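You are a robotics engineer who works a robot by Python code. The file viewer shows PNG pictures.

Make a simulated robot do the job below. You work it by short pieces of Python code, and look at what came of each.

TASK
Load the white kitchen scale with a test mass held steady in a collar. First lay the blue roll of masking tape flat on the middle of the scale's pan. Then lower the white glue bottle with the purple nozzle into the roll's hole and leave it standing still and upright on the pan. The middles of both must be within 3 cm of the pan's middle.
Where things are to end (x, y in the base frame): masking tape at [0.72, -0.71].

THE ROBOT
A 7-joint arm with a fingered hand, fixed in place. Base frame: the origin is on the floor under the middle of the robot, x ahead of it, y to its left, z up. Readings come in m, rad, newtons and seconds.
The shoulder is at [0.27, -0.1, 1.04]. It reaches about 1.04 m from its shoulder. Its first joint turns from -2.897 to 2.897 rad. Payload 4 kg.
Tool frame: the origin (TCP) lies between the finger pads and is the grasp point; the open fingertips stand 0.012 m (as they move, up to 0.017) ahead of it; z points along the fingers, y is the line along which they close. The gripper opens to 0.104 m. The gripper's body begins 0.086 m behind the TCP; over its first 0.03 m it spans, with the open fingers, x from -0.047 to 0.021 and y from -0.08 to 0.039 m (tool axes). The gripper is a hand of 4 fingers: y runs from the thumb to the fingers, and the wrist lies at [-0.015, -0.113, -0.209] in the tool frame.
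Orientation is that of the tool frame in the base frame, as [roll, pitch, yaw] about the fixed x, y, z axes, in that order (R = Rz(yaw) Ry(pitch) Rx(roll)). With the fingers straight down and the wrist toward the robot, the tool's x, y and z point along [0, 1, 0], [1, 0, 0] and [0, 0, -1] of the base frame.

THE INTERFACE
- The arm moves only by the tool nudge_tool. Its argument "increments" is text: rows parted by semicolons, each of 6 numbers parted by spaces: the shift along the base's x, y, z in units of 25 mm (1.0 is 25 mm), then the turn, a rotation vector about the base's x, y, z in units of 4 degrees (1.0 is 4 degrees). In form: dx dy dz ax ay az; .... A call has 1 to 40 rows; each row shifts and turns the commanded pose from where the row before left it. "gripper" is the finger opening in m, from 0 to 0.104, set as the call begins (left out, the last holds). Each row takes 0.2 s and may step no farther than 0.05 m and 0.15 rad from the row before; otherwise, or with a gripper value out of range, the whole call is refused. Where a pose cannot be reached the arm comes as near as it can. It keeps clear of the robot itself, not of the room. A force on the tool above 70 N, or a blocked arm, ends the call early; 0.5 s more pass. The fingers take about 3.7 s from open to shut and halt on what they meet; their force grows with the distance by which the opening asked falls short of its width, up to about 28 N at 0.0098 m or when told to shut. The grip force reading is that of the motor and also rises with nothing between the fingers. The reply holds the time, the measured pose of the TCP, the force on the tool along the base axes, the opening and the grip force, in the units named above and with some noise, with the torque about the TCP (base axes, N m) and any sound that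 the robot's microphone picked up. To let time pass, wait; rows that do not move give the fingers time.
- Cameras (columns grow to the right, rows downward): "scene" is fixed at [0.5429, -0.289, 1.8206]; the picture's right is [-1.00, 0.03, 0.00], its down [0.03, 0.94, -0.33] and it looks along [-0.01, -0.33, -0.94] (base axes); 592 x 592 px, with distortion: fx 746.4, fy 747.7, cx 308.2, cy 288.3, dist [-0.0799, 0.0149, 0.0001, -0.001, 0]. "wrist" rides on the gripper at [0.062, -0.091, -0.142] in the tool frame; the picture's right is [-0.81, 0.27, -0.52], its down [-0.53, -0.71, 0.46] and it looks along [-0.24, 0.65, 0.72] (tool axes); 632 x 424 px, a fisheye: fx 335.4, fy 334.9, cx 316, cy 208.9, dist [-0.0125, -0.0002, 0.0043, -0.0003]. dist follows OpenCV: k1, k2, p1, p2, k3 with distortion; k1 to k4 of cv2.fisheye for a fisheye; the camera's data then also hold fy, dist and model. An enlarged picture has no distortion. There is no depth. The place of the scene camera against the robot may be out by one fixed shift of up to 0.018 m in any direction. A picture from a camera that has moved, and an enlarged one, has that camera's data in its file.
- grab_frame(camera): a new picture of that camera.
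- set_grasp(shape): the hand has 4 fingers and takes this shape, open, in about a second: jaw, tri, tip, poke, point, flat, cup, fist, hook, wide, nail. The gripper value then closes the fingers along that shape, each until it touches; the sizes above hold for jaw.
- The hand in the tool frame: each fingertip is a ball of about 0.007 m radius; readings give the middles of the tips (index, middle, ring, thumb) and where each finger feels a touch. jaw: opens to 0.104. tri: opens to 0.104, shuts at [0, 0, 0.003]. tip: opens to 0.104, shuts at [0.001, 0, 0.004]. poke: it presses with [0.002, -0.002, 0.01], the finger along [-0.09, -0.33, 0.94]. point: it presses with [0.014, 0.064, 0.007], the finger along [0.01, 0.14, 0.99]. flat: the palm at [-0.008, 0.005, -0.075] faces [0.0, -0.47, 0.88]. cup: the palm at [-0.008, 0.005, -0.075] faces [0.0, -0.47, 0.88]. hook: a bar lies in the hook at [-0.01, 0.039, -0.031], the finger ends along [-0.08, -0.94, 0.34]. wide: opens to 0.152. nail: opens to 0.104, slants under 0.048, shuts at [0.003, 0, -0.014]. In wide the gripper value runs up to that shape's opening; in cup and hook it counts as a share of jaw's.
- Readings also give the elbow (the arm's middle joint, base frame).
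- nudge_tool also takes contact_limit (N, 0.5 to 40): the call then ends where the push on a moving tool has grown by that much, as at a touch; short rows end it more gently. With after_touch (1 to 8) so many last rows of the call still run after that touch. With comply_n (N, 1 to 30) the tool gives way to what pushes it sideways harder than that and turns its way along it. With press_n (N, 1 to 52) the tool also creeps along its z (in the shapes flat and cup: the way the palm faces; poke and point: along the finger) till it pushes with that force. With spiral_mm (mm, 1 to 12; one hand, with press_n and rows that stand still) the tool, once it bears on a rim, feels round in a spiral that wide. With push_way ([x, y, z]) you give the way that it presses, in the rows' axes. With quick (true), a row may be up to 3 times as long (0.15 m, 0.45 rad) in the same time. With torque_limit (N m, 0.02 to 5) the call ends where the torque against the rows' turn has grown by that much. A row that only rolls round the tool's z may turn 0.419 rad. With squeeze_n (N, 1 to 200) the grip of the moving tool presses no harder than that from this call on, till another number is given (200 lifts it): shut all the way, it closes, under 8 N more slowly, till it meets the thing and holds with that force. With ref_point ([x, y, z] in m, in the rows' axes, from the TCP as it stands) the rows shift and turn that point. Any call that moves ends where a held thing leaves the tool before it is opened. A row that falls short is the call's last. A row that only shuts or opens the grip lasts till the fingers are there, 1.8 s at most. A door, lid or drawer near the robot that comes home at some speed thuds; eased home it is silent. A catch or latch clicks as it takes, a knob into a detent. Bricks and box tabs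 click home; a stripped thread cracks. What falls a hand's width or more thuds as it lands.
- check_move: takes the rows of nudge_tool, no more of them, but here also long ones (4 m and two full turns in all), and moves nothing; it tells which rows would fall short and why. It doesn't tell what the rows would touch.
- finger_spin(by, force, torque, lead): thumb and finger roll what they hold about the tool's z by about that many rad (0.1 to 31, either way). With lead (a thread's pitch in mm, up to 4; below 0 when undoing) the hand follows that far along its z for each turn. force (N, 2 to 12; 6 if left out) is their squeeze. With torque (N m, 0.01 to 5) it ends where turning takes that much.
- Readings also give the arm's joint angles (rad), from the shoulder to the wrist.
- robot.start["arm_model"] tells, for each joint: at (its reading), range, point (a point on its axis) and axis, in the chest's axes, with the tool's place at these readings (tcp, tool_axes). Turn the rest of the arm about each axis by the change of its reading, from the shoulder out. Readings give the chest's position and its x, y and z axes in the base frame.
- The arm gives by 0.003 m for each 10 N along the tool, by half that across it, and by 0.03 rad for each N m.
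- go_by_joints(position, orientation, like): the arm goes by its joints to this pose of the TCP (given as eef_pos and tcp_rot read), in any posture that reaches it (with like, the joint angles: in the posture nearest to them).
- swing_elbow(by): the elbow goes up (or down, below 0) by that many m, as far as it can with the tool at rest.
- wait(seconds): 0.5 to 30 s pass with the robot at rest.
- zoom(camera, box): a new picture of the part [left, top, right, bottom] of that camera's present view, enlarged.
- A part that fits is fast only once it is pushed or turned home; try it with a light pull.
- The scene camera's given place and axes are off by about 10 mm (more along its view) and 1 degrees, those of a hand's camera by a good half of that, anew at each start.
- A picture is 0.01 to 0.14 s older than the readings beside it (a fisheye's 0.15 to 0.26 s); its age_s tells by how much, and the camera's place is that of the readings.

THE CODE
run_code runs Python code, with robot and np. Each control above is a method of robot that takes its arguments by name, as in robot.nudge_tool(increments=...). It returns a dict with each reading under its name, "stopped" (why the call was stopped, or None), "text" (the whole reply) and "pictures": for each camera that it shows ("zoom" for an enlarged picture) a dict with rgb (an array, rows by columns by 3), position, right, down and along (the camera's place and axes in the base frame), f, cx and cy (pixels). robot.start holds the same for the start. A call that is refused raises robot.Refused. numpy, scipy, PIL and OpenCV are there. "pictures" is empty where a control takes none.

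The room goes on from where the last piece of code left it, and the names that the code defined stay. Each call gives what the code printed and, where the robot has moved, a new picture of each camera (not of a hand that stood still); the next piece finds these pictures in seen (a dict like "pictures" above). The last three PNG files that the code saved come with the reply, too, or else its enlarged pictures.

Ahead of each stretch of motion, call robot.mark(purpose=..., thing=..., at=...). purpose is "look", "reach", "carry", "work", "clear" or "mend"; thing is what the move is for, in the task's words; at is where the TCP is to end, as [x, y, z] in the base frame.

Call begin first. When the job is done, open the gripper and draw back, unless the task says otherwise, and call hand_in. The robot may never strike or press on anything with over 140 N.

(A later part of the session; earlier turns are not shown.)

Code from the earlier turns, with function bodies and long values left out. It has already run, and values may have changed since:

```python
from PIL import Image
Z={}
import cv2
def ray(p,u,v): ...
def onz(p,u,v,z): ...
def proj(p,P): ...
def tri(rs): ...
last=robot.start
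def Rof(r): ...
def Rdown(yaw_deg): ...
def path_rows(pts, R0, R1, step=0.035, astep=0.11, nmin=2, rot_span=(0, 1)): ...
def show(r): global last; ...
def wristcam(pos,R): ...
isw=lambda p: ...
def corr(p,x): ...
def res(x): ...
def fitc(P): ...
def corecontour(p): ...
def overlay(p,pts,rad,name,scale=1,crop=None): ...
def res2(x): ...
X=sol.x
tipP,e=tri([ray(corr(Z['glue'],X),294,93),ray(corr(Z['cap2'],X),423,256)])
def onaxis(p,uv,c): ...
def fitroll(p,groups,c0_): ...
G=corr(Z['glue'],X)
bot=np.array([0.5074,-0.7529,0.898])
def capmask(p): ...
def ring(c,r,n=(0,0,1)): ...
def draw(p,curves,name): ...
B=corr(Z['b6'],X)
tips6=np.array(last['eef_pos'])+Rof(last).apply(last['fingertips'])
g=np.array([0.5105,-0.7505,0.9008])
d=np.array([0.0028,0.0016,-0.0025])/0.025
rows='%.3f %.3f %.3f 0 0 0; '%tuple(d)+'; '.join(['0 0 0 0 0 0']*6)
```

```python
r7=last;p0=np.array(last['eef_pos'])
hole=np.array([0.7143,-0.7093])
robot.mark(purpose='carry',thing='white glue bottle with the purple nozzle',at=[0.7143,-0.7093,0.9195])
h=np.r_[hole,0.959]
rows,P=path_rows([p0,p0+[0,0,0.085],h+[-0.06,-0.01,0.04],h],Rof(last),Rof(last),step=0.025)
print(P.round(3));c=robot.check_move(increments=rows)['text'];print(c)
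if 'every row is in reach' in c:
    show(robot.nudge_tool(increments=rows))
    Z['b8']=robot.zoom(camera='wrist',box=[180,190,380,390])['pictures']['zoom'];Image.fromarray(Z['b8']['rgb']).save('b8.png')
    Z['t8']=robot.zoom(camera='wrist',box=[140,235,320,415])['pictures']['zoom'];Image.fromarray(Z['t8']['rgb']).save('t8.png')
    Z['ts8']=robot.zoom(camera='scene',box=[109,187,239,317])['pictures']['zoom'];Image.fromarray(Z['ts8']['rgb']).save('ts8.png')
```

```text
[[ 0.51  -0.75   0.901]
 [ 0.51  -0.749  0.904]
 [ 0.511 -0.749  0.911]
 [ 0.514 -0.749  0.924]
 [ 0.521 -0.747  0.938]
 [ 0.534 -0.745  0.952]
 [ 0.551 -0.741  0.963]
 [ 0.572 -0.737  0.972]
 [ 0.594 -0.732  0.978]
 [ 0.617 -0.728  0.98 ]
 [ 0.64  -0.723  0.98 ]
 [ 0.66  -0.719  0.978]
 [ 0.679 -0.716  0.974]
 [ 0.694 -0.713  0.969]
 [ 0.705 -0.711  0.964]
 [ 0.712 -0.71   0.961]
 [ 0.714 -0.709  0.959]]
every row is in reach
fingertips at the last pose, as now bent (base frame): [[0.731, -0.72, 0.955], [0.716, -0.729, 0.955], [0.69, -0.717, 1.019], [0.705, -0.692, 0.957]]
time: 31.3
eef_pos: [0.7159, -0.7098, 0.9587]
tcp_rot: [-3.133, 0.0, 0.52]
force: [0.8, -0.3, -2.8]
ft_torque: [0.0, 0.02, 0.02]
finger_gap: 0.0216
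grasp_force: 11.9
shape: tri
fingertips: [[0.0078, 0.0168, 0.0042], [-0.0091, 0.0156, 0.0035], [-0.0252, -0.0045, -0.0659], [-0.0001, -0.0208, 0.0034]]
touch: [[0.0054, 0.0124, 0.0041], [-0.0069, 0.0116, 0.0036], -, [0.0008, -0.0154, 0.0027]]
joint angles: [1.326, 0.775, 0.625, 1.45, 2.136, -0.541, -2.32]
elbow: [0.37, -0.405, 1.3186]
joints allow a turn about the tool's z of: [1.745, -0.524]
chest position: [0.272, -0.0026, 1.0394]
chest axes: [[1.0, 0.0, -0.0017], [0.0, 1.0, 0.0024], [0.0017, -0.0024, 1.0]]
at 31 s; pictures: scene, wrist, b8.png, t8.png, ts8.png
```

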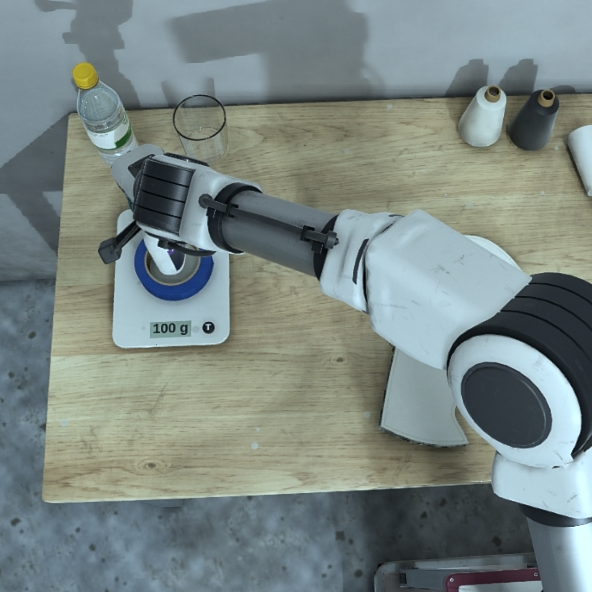

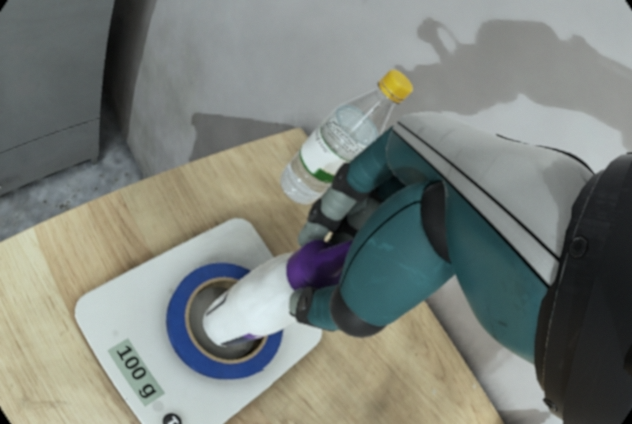

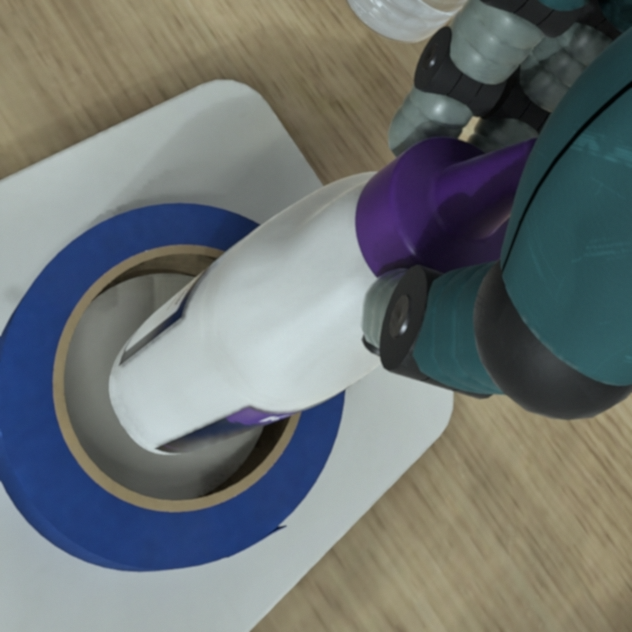

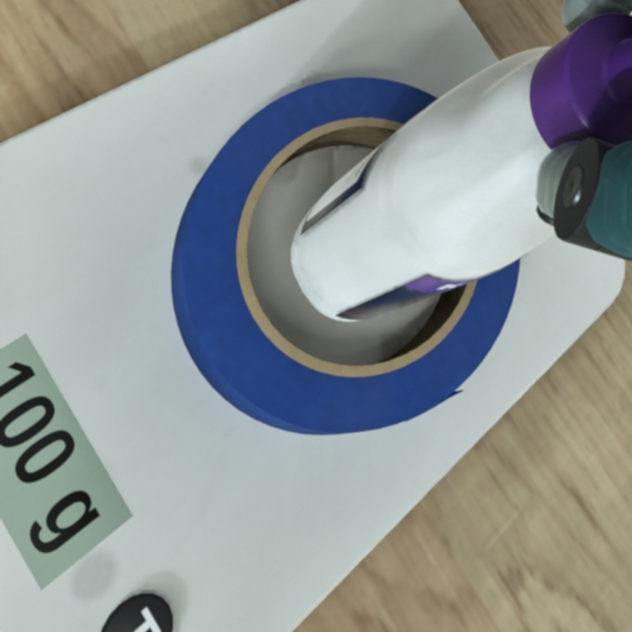

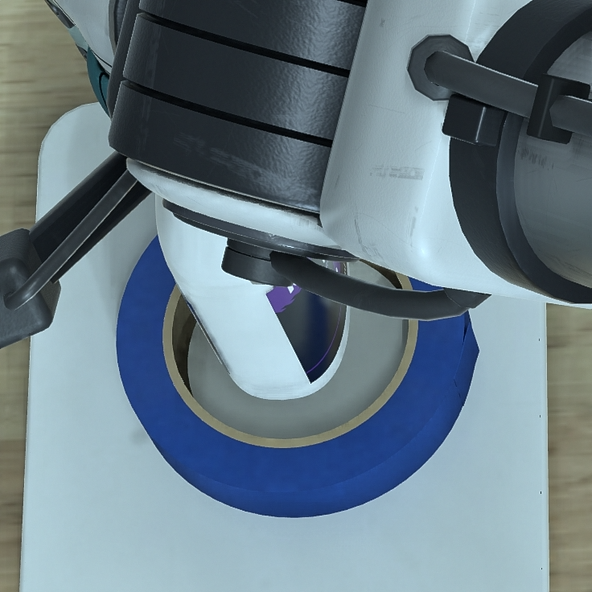

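```python
B=corr(Z['b8'],X);T=corr(Z['t8'],X)
for z in (0.80,0.804,0.808): print('hole',z,fitc(np.array([onz(T,*uv,z) for uv in [(358,117),(300,134),(256,181),(236,255),(258,322),(305,365),(355,377),(420,358),(465,311)]])))
b7=np.array([onz(corr(Z['b7'],X),*uv,0.761) for uv in[(107,375),(109,405),(126,433),(153,453)]]);print(b7-np.r_[0.5100,-0.7493,0])
zb=0.761+last['eef_pos'][2]-r7['eef_pos'][2]-0.0005
b8=np.array([onz(B,*uv,zb) for uv in[(110,375),(112,405),(129,433),(156,453)]]);print(b8,(b8-b7).mean(0)+np.r_[0.5100,-0.7493,0])
Sx=corr(Z['ts8'],X);print('scene base',[onz(Sx,*uv,zb).round(4) for uv in[(272,400),(238,389),(311,391),(340,360),(350,320)]])
print('label corners scene', onz(Sx,311,384,zb+0.008), onz(G,339,499,0.769), tipP)
```

```text
hole 0.8 (array([ 0.71650743, -0.71309579]), np.float64(0.04176083455455595), np.float64(0.0001838186037681484))
hole 0.804 (array([ 0.71660885, -0.7116553 ]), np.float64(0.04120550330209182), np.float64(0.00018137420301445048))
hole 0.808 (array([ 0.71671026, -0.71021482]), np.float64(0.04065017204960448), np.float64(0.00017892980226077285))
[[ 0.01514629  0.02653065  0.761     ]
 [ 0.00774995  0.03035317  0.761     ]
 [-0.00153446  0.0304928   0.761     ]
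 [-0.01070718  0.02727125  0.761     ]]
[[ 0.7291222  -0.68620218  0.8185    ]
 [ 0.72169564 -0.68234218  0.8185    ]
 [ 0.71236212 -0.68218942  0.8185    ]
 [ 0.70313244 -0.68542247  0.8185    ]] [ 0.71391445 -0.71270103  0.0575    ]
scene base [array([ 0.7176, -0.6789,  0.8185]), array([ 0.7283, -0.6832,  0.8185]), array([ 0.7054, -0.6814,  0.8185]), array([ 0.6963, -0.6914,  0.8185]), array([ 0.6932, -0.7048,  0.8185])]
label corners scene [ 0.70405613 -0.68059766  0.8265    ] [ 0.4997152  -0.71948108  0.769     ] [ 0.51045769 -0.75076166  0.93246903]
at 31 s; pictures: none, as the robot has not moved
```

```python
robot.mark(purpose='carry',thing='white glue bottle with the purple nozzle',at=[0.7165,-0.708,0.9195])
rows='; '.join(['0.02 0.035 -0.16 0 0 0']*2+['0 0 -0.18 0 0 0']*5+['0 0 -0.12 0 0 0']+['0 0 -0.06 0 0 0']*7)
show(robot.nudge_tool(increments=rows,contact_limit=2.5))
Z['t9']=robot.zoom(camera='wrist',box=[120,200,340,420])['pictures']['zoom'];Image.fromarray(Z['t9']['rgb']).save('t9.png')
Z['ts9']=robot.zoom(camera='scene',box=[95,190,255,350])['pictures']['zoom'];Image.fromarray(Z['ts9']['rgb']).save('ts9.png')
```

```text
time: 34.8
eef_pos: [0.7164, -0.7078, 0.9199]
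tcp_rot: [-3.132, -0.001, 0.52]
force: [1.0, 0.1, -1.6]
ft_torque: [0.0, 0.02, 0.0]
finger_gap: 0.0216
grasp_force: 11.8
shape: tri
fingertips: [[0.0078, 0.0168, 0.0042], [-0.0091, 0.0156, 0.0035], [-0.0252, -0.0045, -0.0659], [-0.0001, -0.0208, 0.0034]]
touch: [[0.0064, 0.0123, 0.0044], [-0.0071, 0.0115, 0.0035], -, [0.0001, -0.0164, 0.0026]]
joint angles: [1.29, 0.808, 0.562, 1.48, 2.065, -0.473, -2.229]
elbow: [0.383, -0.4112, 1.3089]
joints allow a turn about the tool's z of: [1.92, -0.524]
chest position: [0.272, -0.0026, 1.0394]
chest axes: [[1.0, 0.0, -0.0016], [0.0, 1.0, 0.0024], [0.0016, -0.0024, 1.0]]
stopped in row 15: the force on the tool changed by as much as was asked; the commanded pose now lies on the row's line, as far along as the tool got
at 35 s; pictures: scene, wrist, t9.png, ts9.png
```

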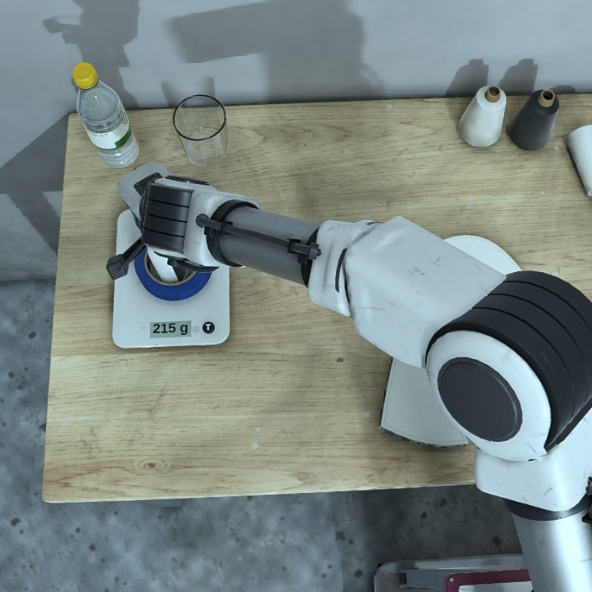

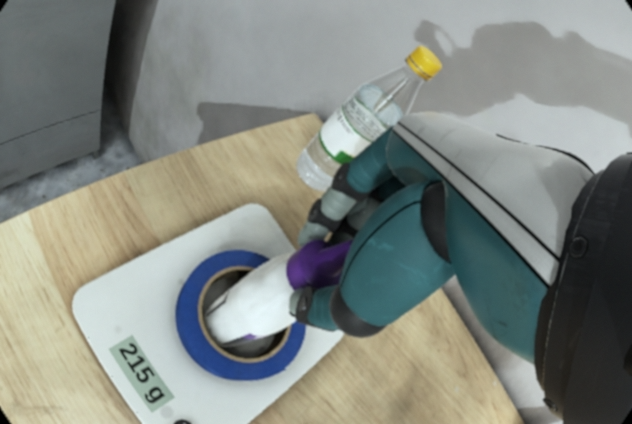

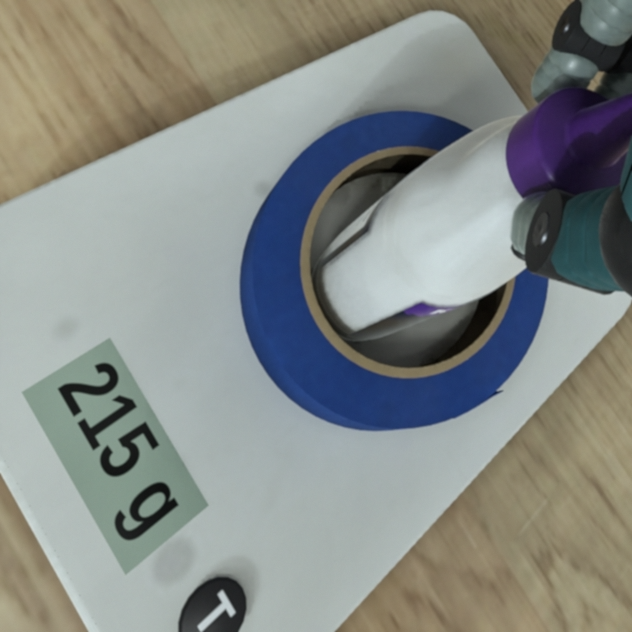

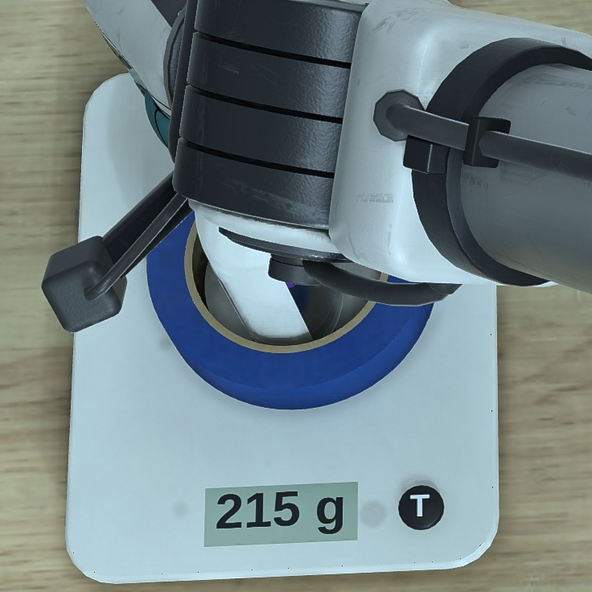

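```python
p0=np.array(last['eef_pos']);end=np.array([0.60,-0.60,1.05])
rows,P=path_rows([p0,p0+[0,0,0.09],p0+[0,0,0.14],end],Rof(last),Rof(last),step=0.03)
print(P.round(3));c=robot.check_move(increments=rows)['text'];print(c)
robot.mark(purpose='clear',thing='white glue bottle with the purple nozzle',at=end.tolist())
show(robot.nudge_tool(increments='0 0 0 0 0 0',gripper=0.062))
if 'every row is in reach' in c and last['finger_gap']>0.05 and not last.get('touch'):
    show(robot.nudge_tool(increments=rows))
    Z['ts10']=robot.zoom(camera='scene',box=[75,160,270,355])['pictures']['zoom'];Image.fromarray(Z['ts10']['rgb']).save('ts10.png')
```

```text
[[ 0.716 -0.708  0.92 ]
 [ 0.716 -0.708  0.924]
 [ 0.716 -0.708  0.936]
 [ 0.716 -0.708  0.954]
 [ 0.715 -0.706  0.977]
 [ 0.71  -0.702  1.002]
 [ 0.699 -0.692  1.026]
 [ 0.681 -0.675  1.041]
 [ 0.661 -0.657  1.048]
 [ 0.642 -0.639  1.051]
 [ 0.625 -0.623  1.051]
 [ 0.612 -0.611  1.051]
 [ 0.603 -0.603  1.05 ]
 [ 0.6   -0.6    1.05 ]]
every row is in reach
fingertips at the last pose, as now bent (base frame): [[0.615, -0.611, 1.045], [0.6, -0.619, 1.045], [0.576, -0.609, 1.115], [0.589, -0.582, 1.046]]
time: 36.1
eef_pos: [0.7166, -0.7075, 0.9187]
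tcp_rot: [-3.133, -0.001, 0.52]
force: [-0.2, -0.6, 0.1]
mean force: [0.15, -0.02, -0.56]
ft_torque: [-0.01, 0.01, 0.01]
finger_gap: 0.0626
grasp_force: 0.0
shape: tri
fingertips: [[0.0093, 0.0382, 0.004], [-0.0093, 0.0398, 0.0043], [-0.0248, -0.0079, -0.0562], [-0.0013, -0.0389, 0.0026]]
joint angles: [1.292, 0.806, 0.56, 1.484, 2.063, -0.469, -2.227]
elbow: [0.38, -0.4108, 1.3089]
joints allow a turn about the tool's z of: [1.92, -0.524]
chest position: [0.272, -0.0025, 1.0394]
chest axes: [[1.0, 0.0, -0.0016], [0.0, 1.0, 0.0023], [0.0016, -0.0023, 1.0]]
time: 39.0
eef_pos: [0.6003, -0.5993, 1.0487]
tcp_rot: [-3.133, 0.0, 0.52]
force: [-0.3, -0.1, -0.4]
ft_torque: [0.0, -0.01, -0.01]
finger_gap: 0.0627
grasp_force: 0.0
shape: tri
fingertips: [[0.0081, 0.0382, 0.0044], [-0.0093, 0.0398, 0.0043], [-0.0248, -0.0079, -0.0562], [-0.0013, -0.0389, 0.0026]]
joint angles: [1.686, 0.361, 0.841, 1.901, 2.346, -0.449, -2.424]
elbow: [0.2798, -0.2774, 1.4261]
joints allow a turn about the tool's z of: [2.793, -0.698]
chest position: [0.2704, -0.002, 1.0396]
chest axes: [[1.0, 0.0, -0.0014], [0.0, 1.0, 0.0017], [0.0014, -0.0017, 1.0]]
at 39 s; pictures: scene, wrist, ts10.png
```

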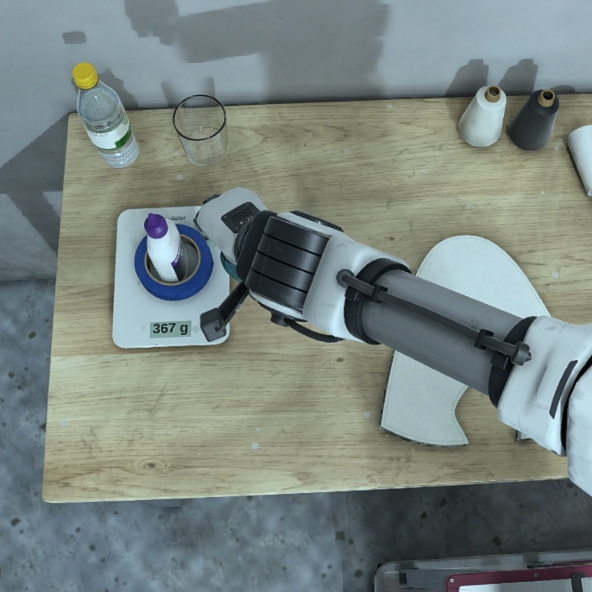

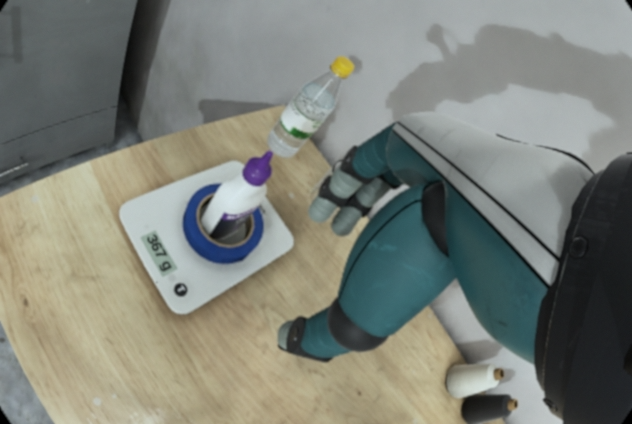

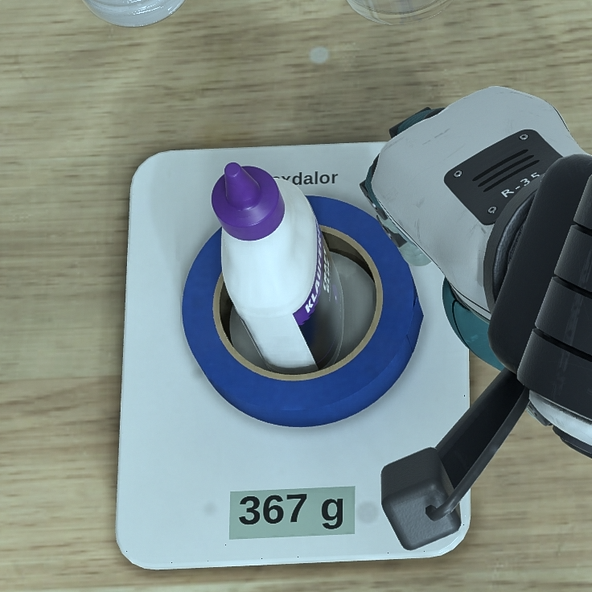

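```python
Sx=corr(Z['ts10'],X)
print('nozzle',onz(Sx,233,169,0.951),tri([ray(Sx,233,169),ray(corr(seen['wrist'],X),269,154)]))
print('roll',fitc(np.array([onz(Sx,*uv,0.804) for uv in [(213,305),(290,380),(383,295),(345,236),(235,357),(355,352)]])))
robot.wait(seconds=1.0)
p=robot.zoom(camera='scene',box=[75,160,270,355])['pictures']['zoom'];Image.fromarray(p['rgb']).save('end.png')
for q in (Z['ts10'],p):
    ys,xs=np.nonzero(capmask(q)[:245]);print(xs.mean(),ys.mean())
```

```text
nozzle [ 0.7168191  -0.71009517  0.951     ] (array([ 0.71873738, -0.71420063,  0.94231072]), [np.float64(0.00013788983070213233), np.float64(0.00013788983070233833)])
roll (array([ 0.71493472, -0.70920829]), np.float64(0.04043702665341465), np.float64(0.0005883419811433633))
246.97927053266858 201.56651797428498
247.00236655272153 201.49855377333685
at 40 s; pictures: scene, wrist, end.png
```

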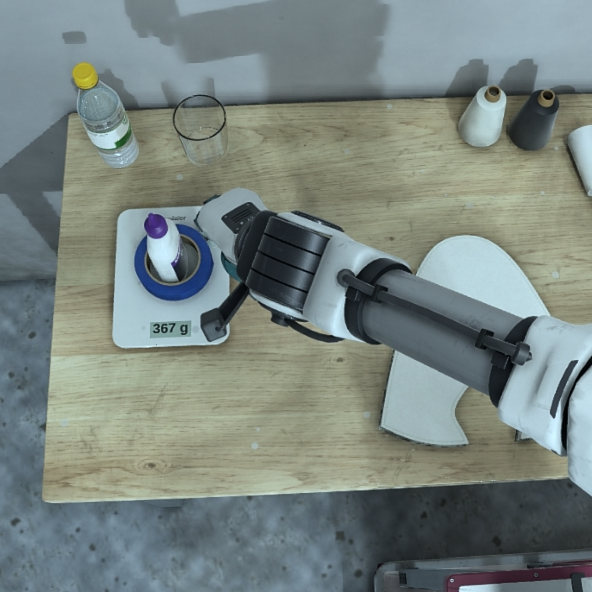

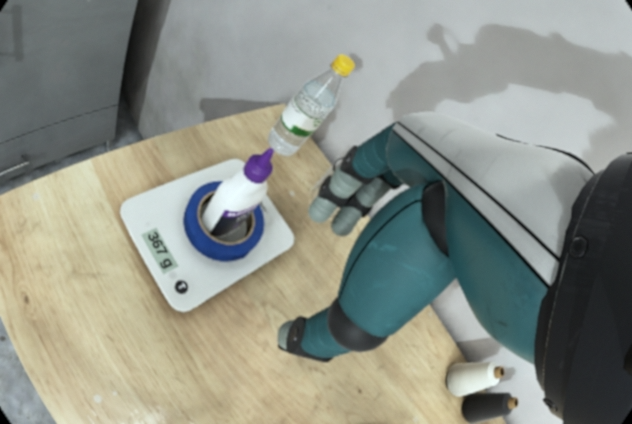

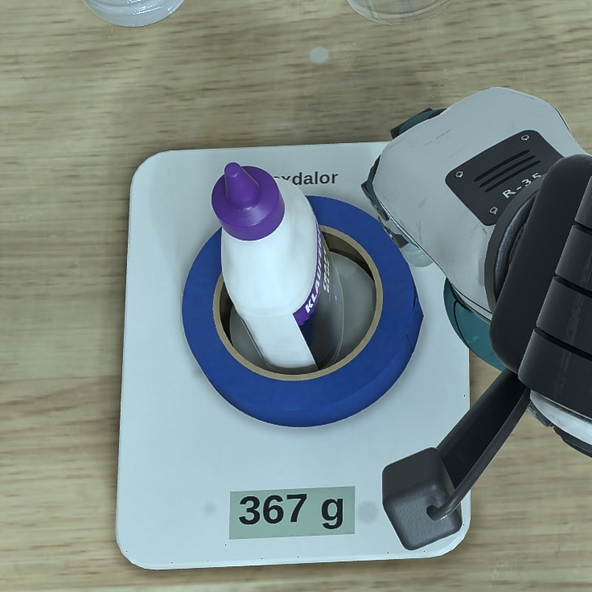

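Request:
hand_in()

```text
Handed in.
```

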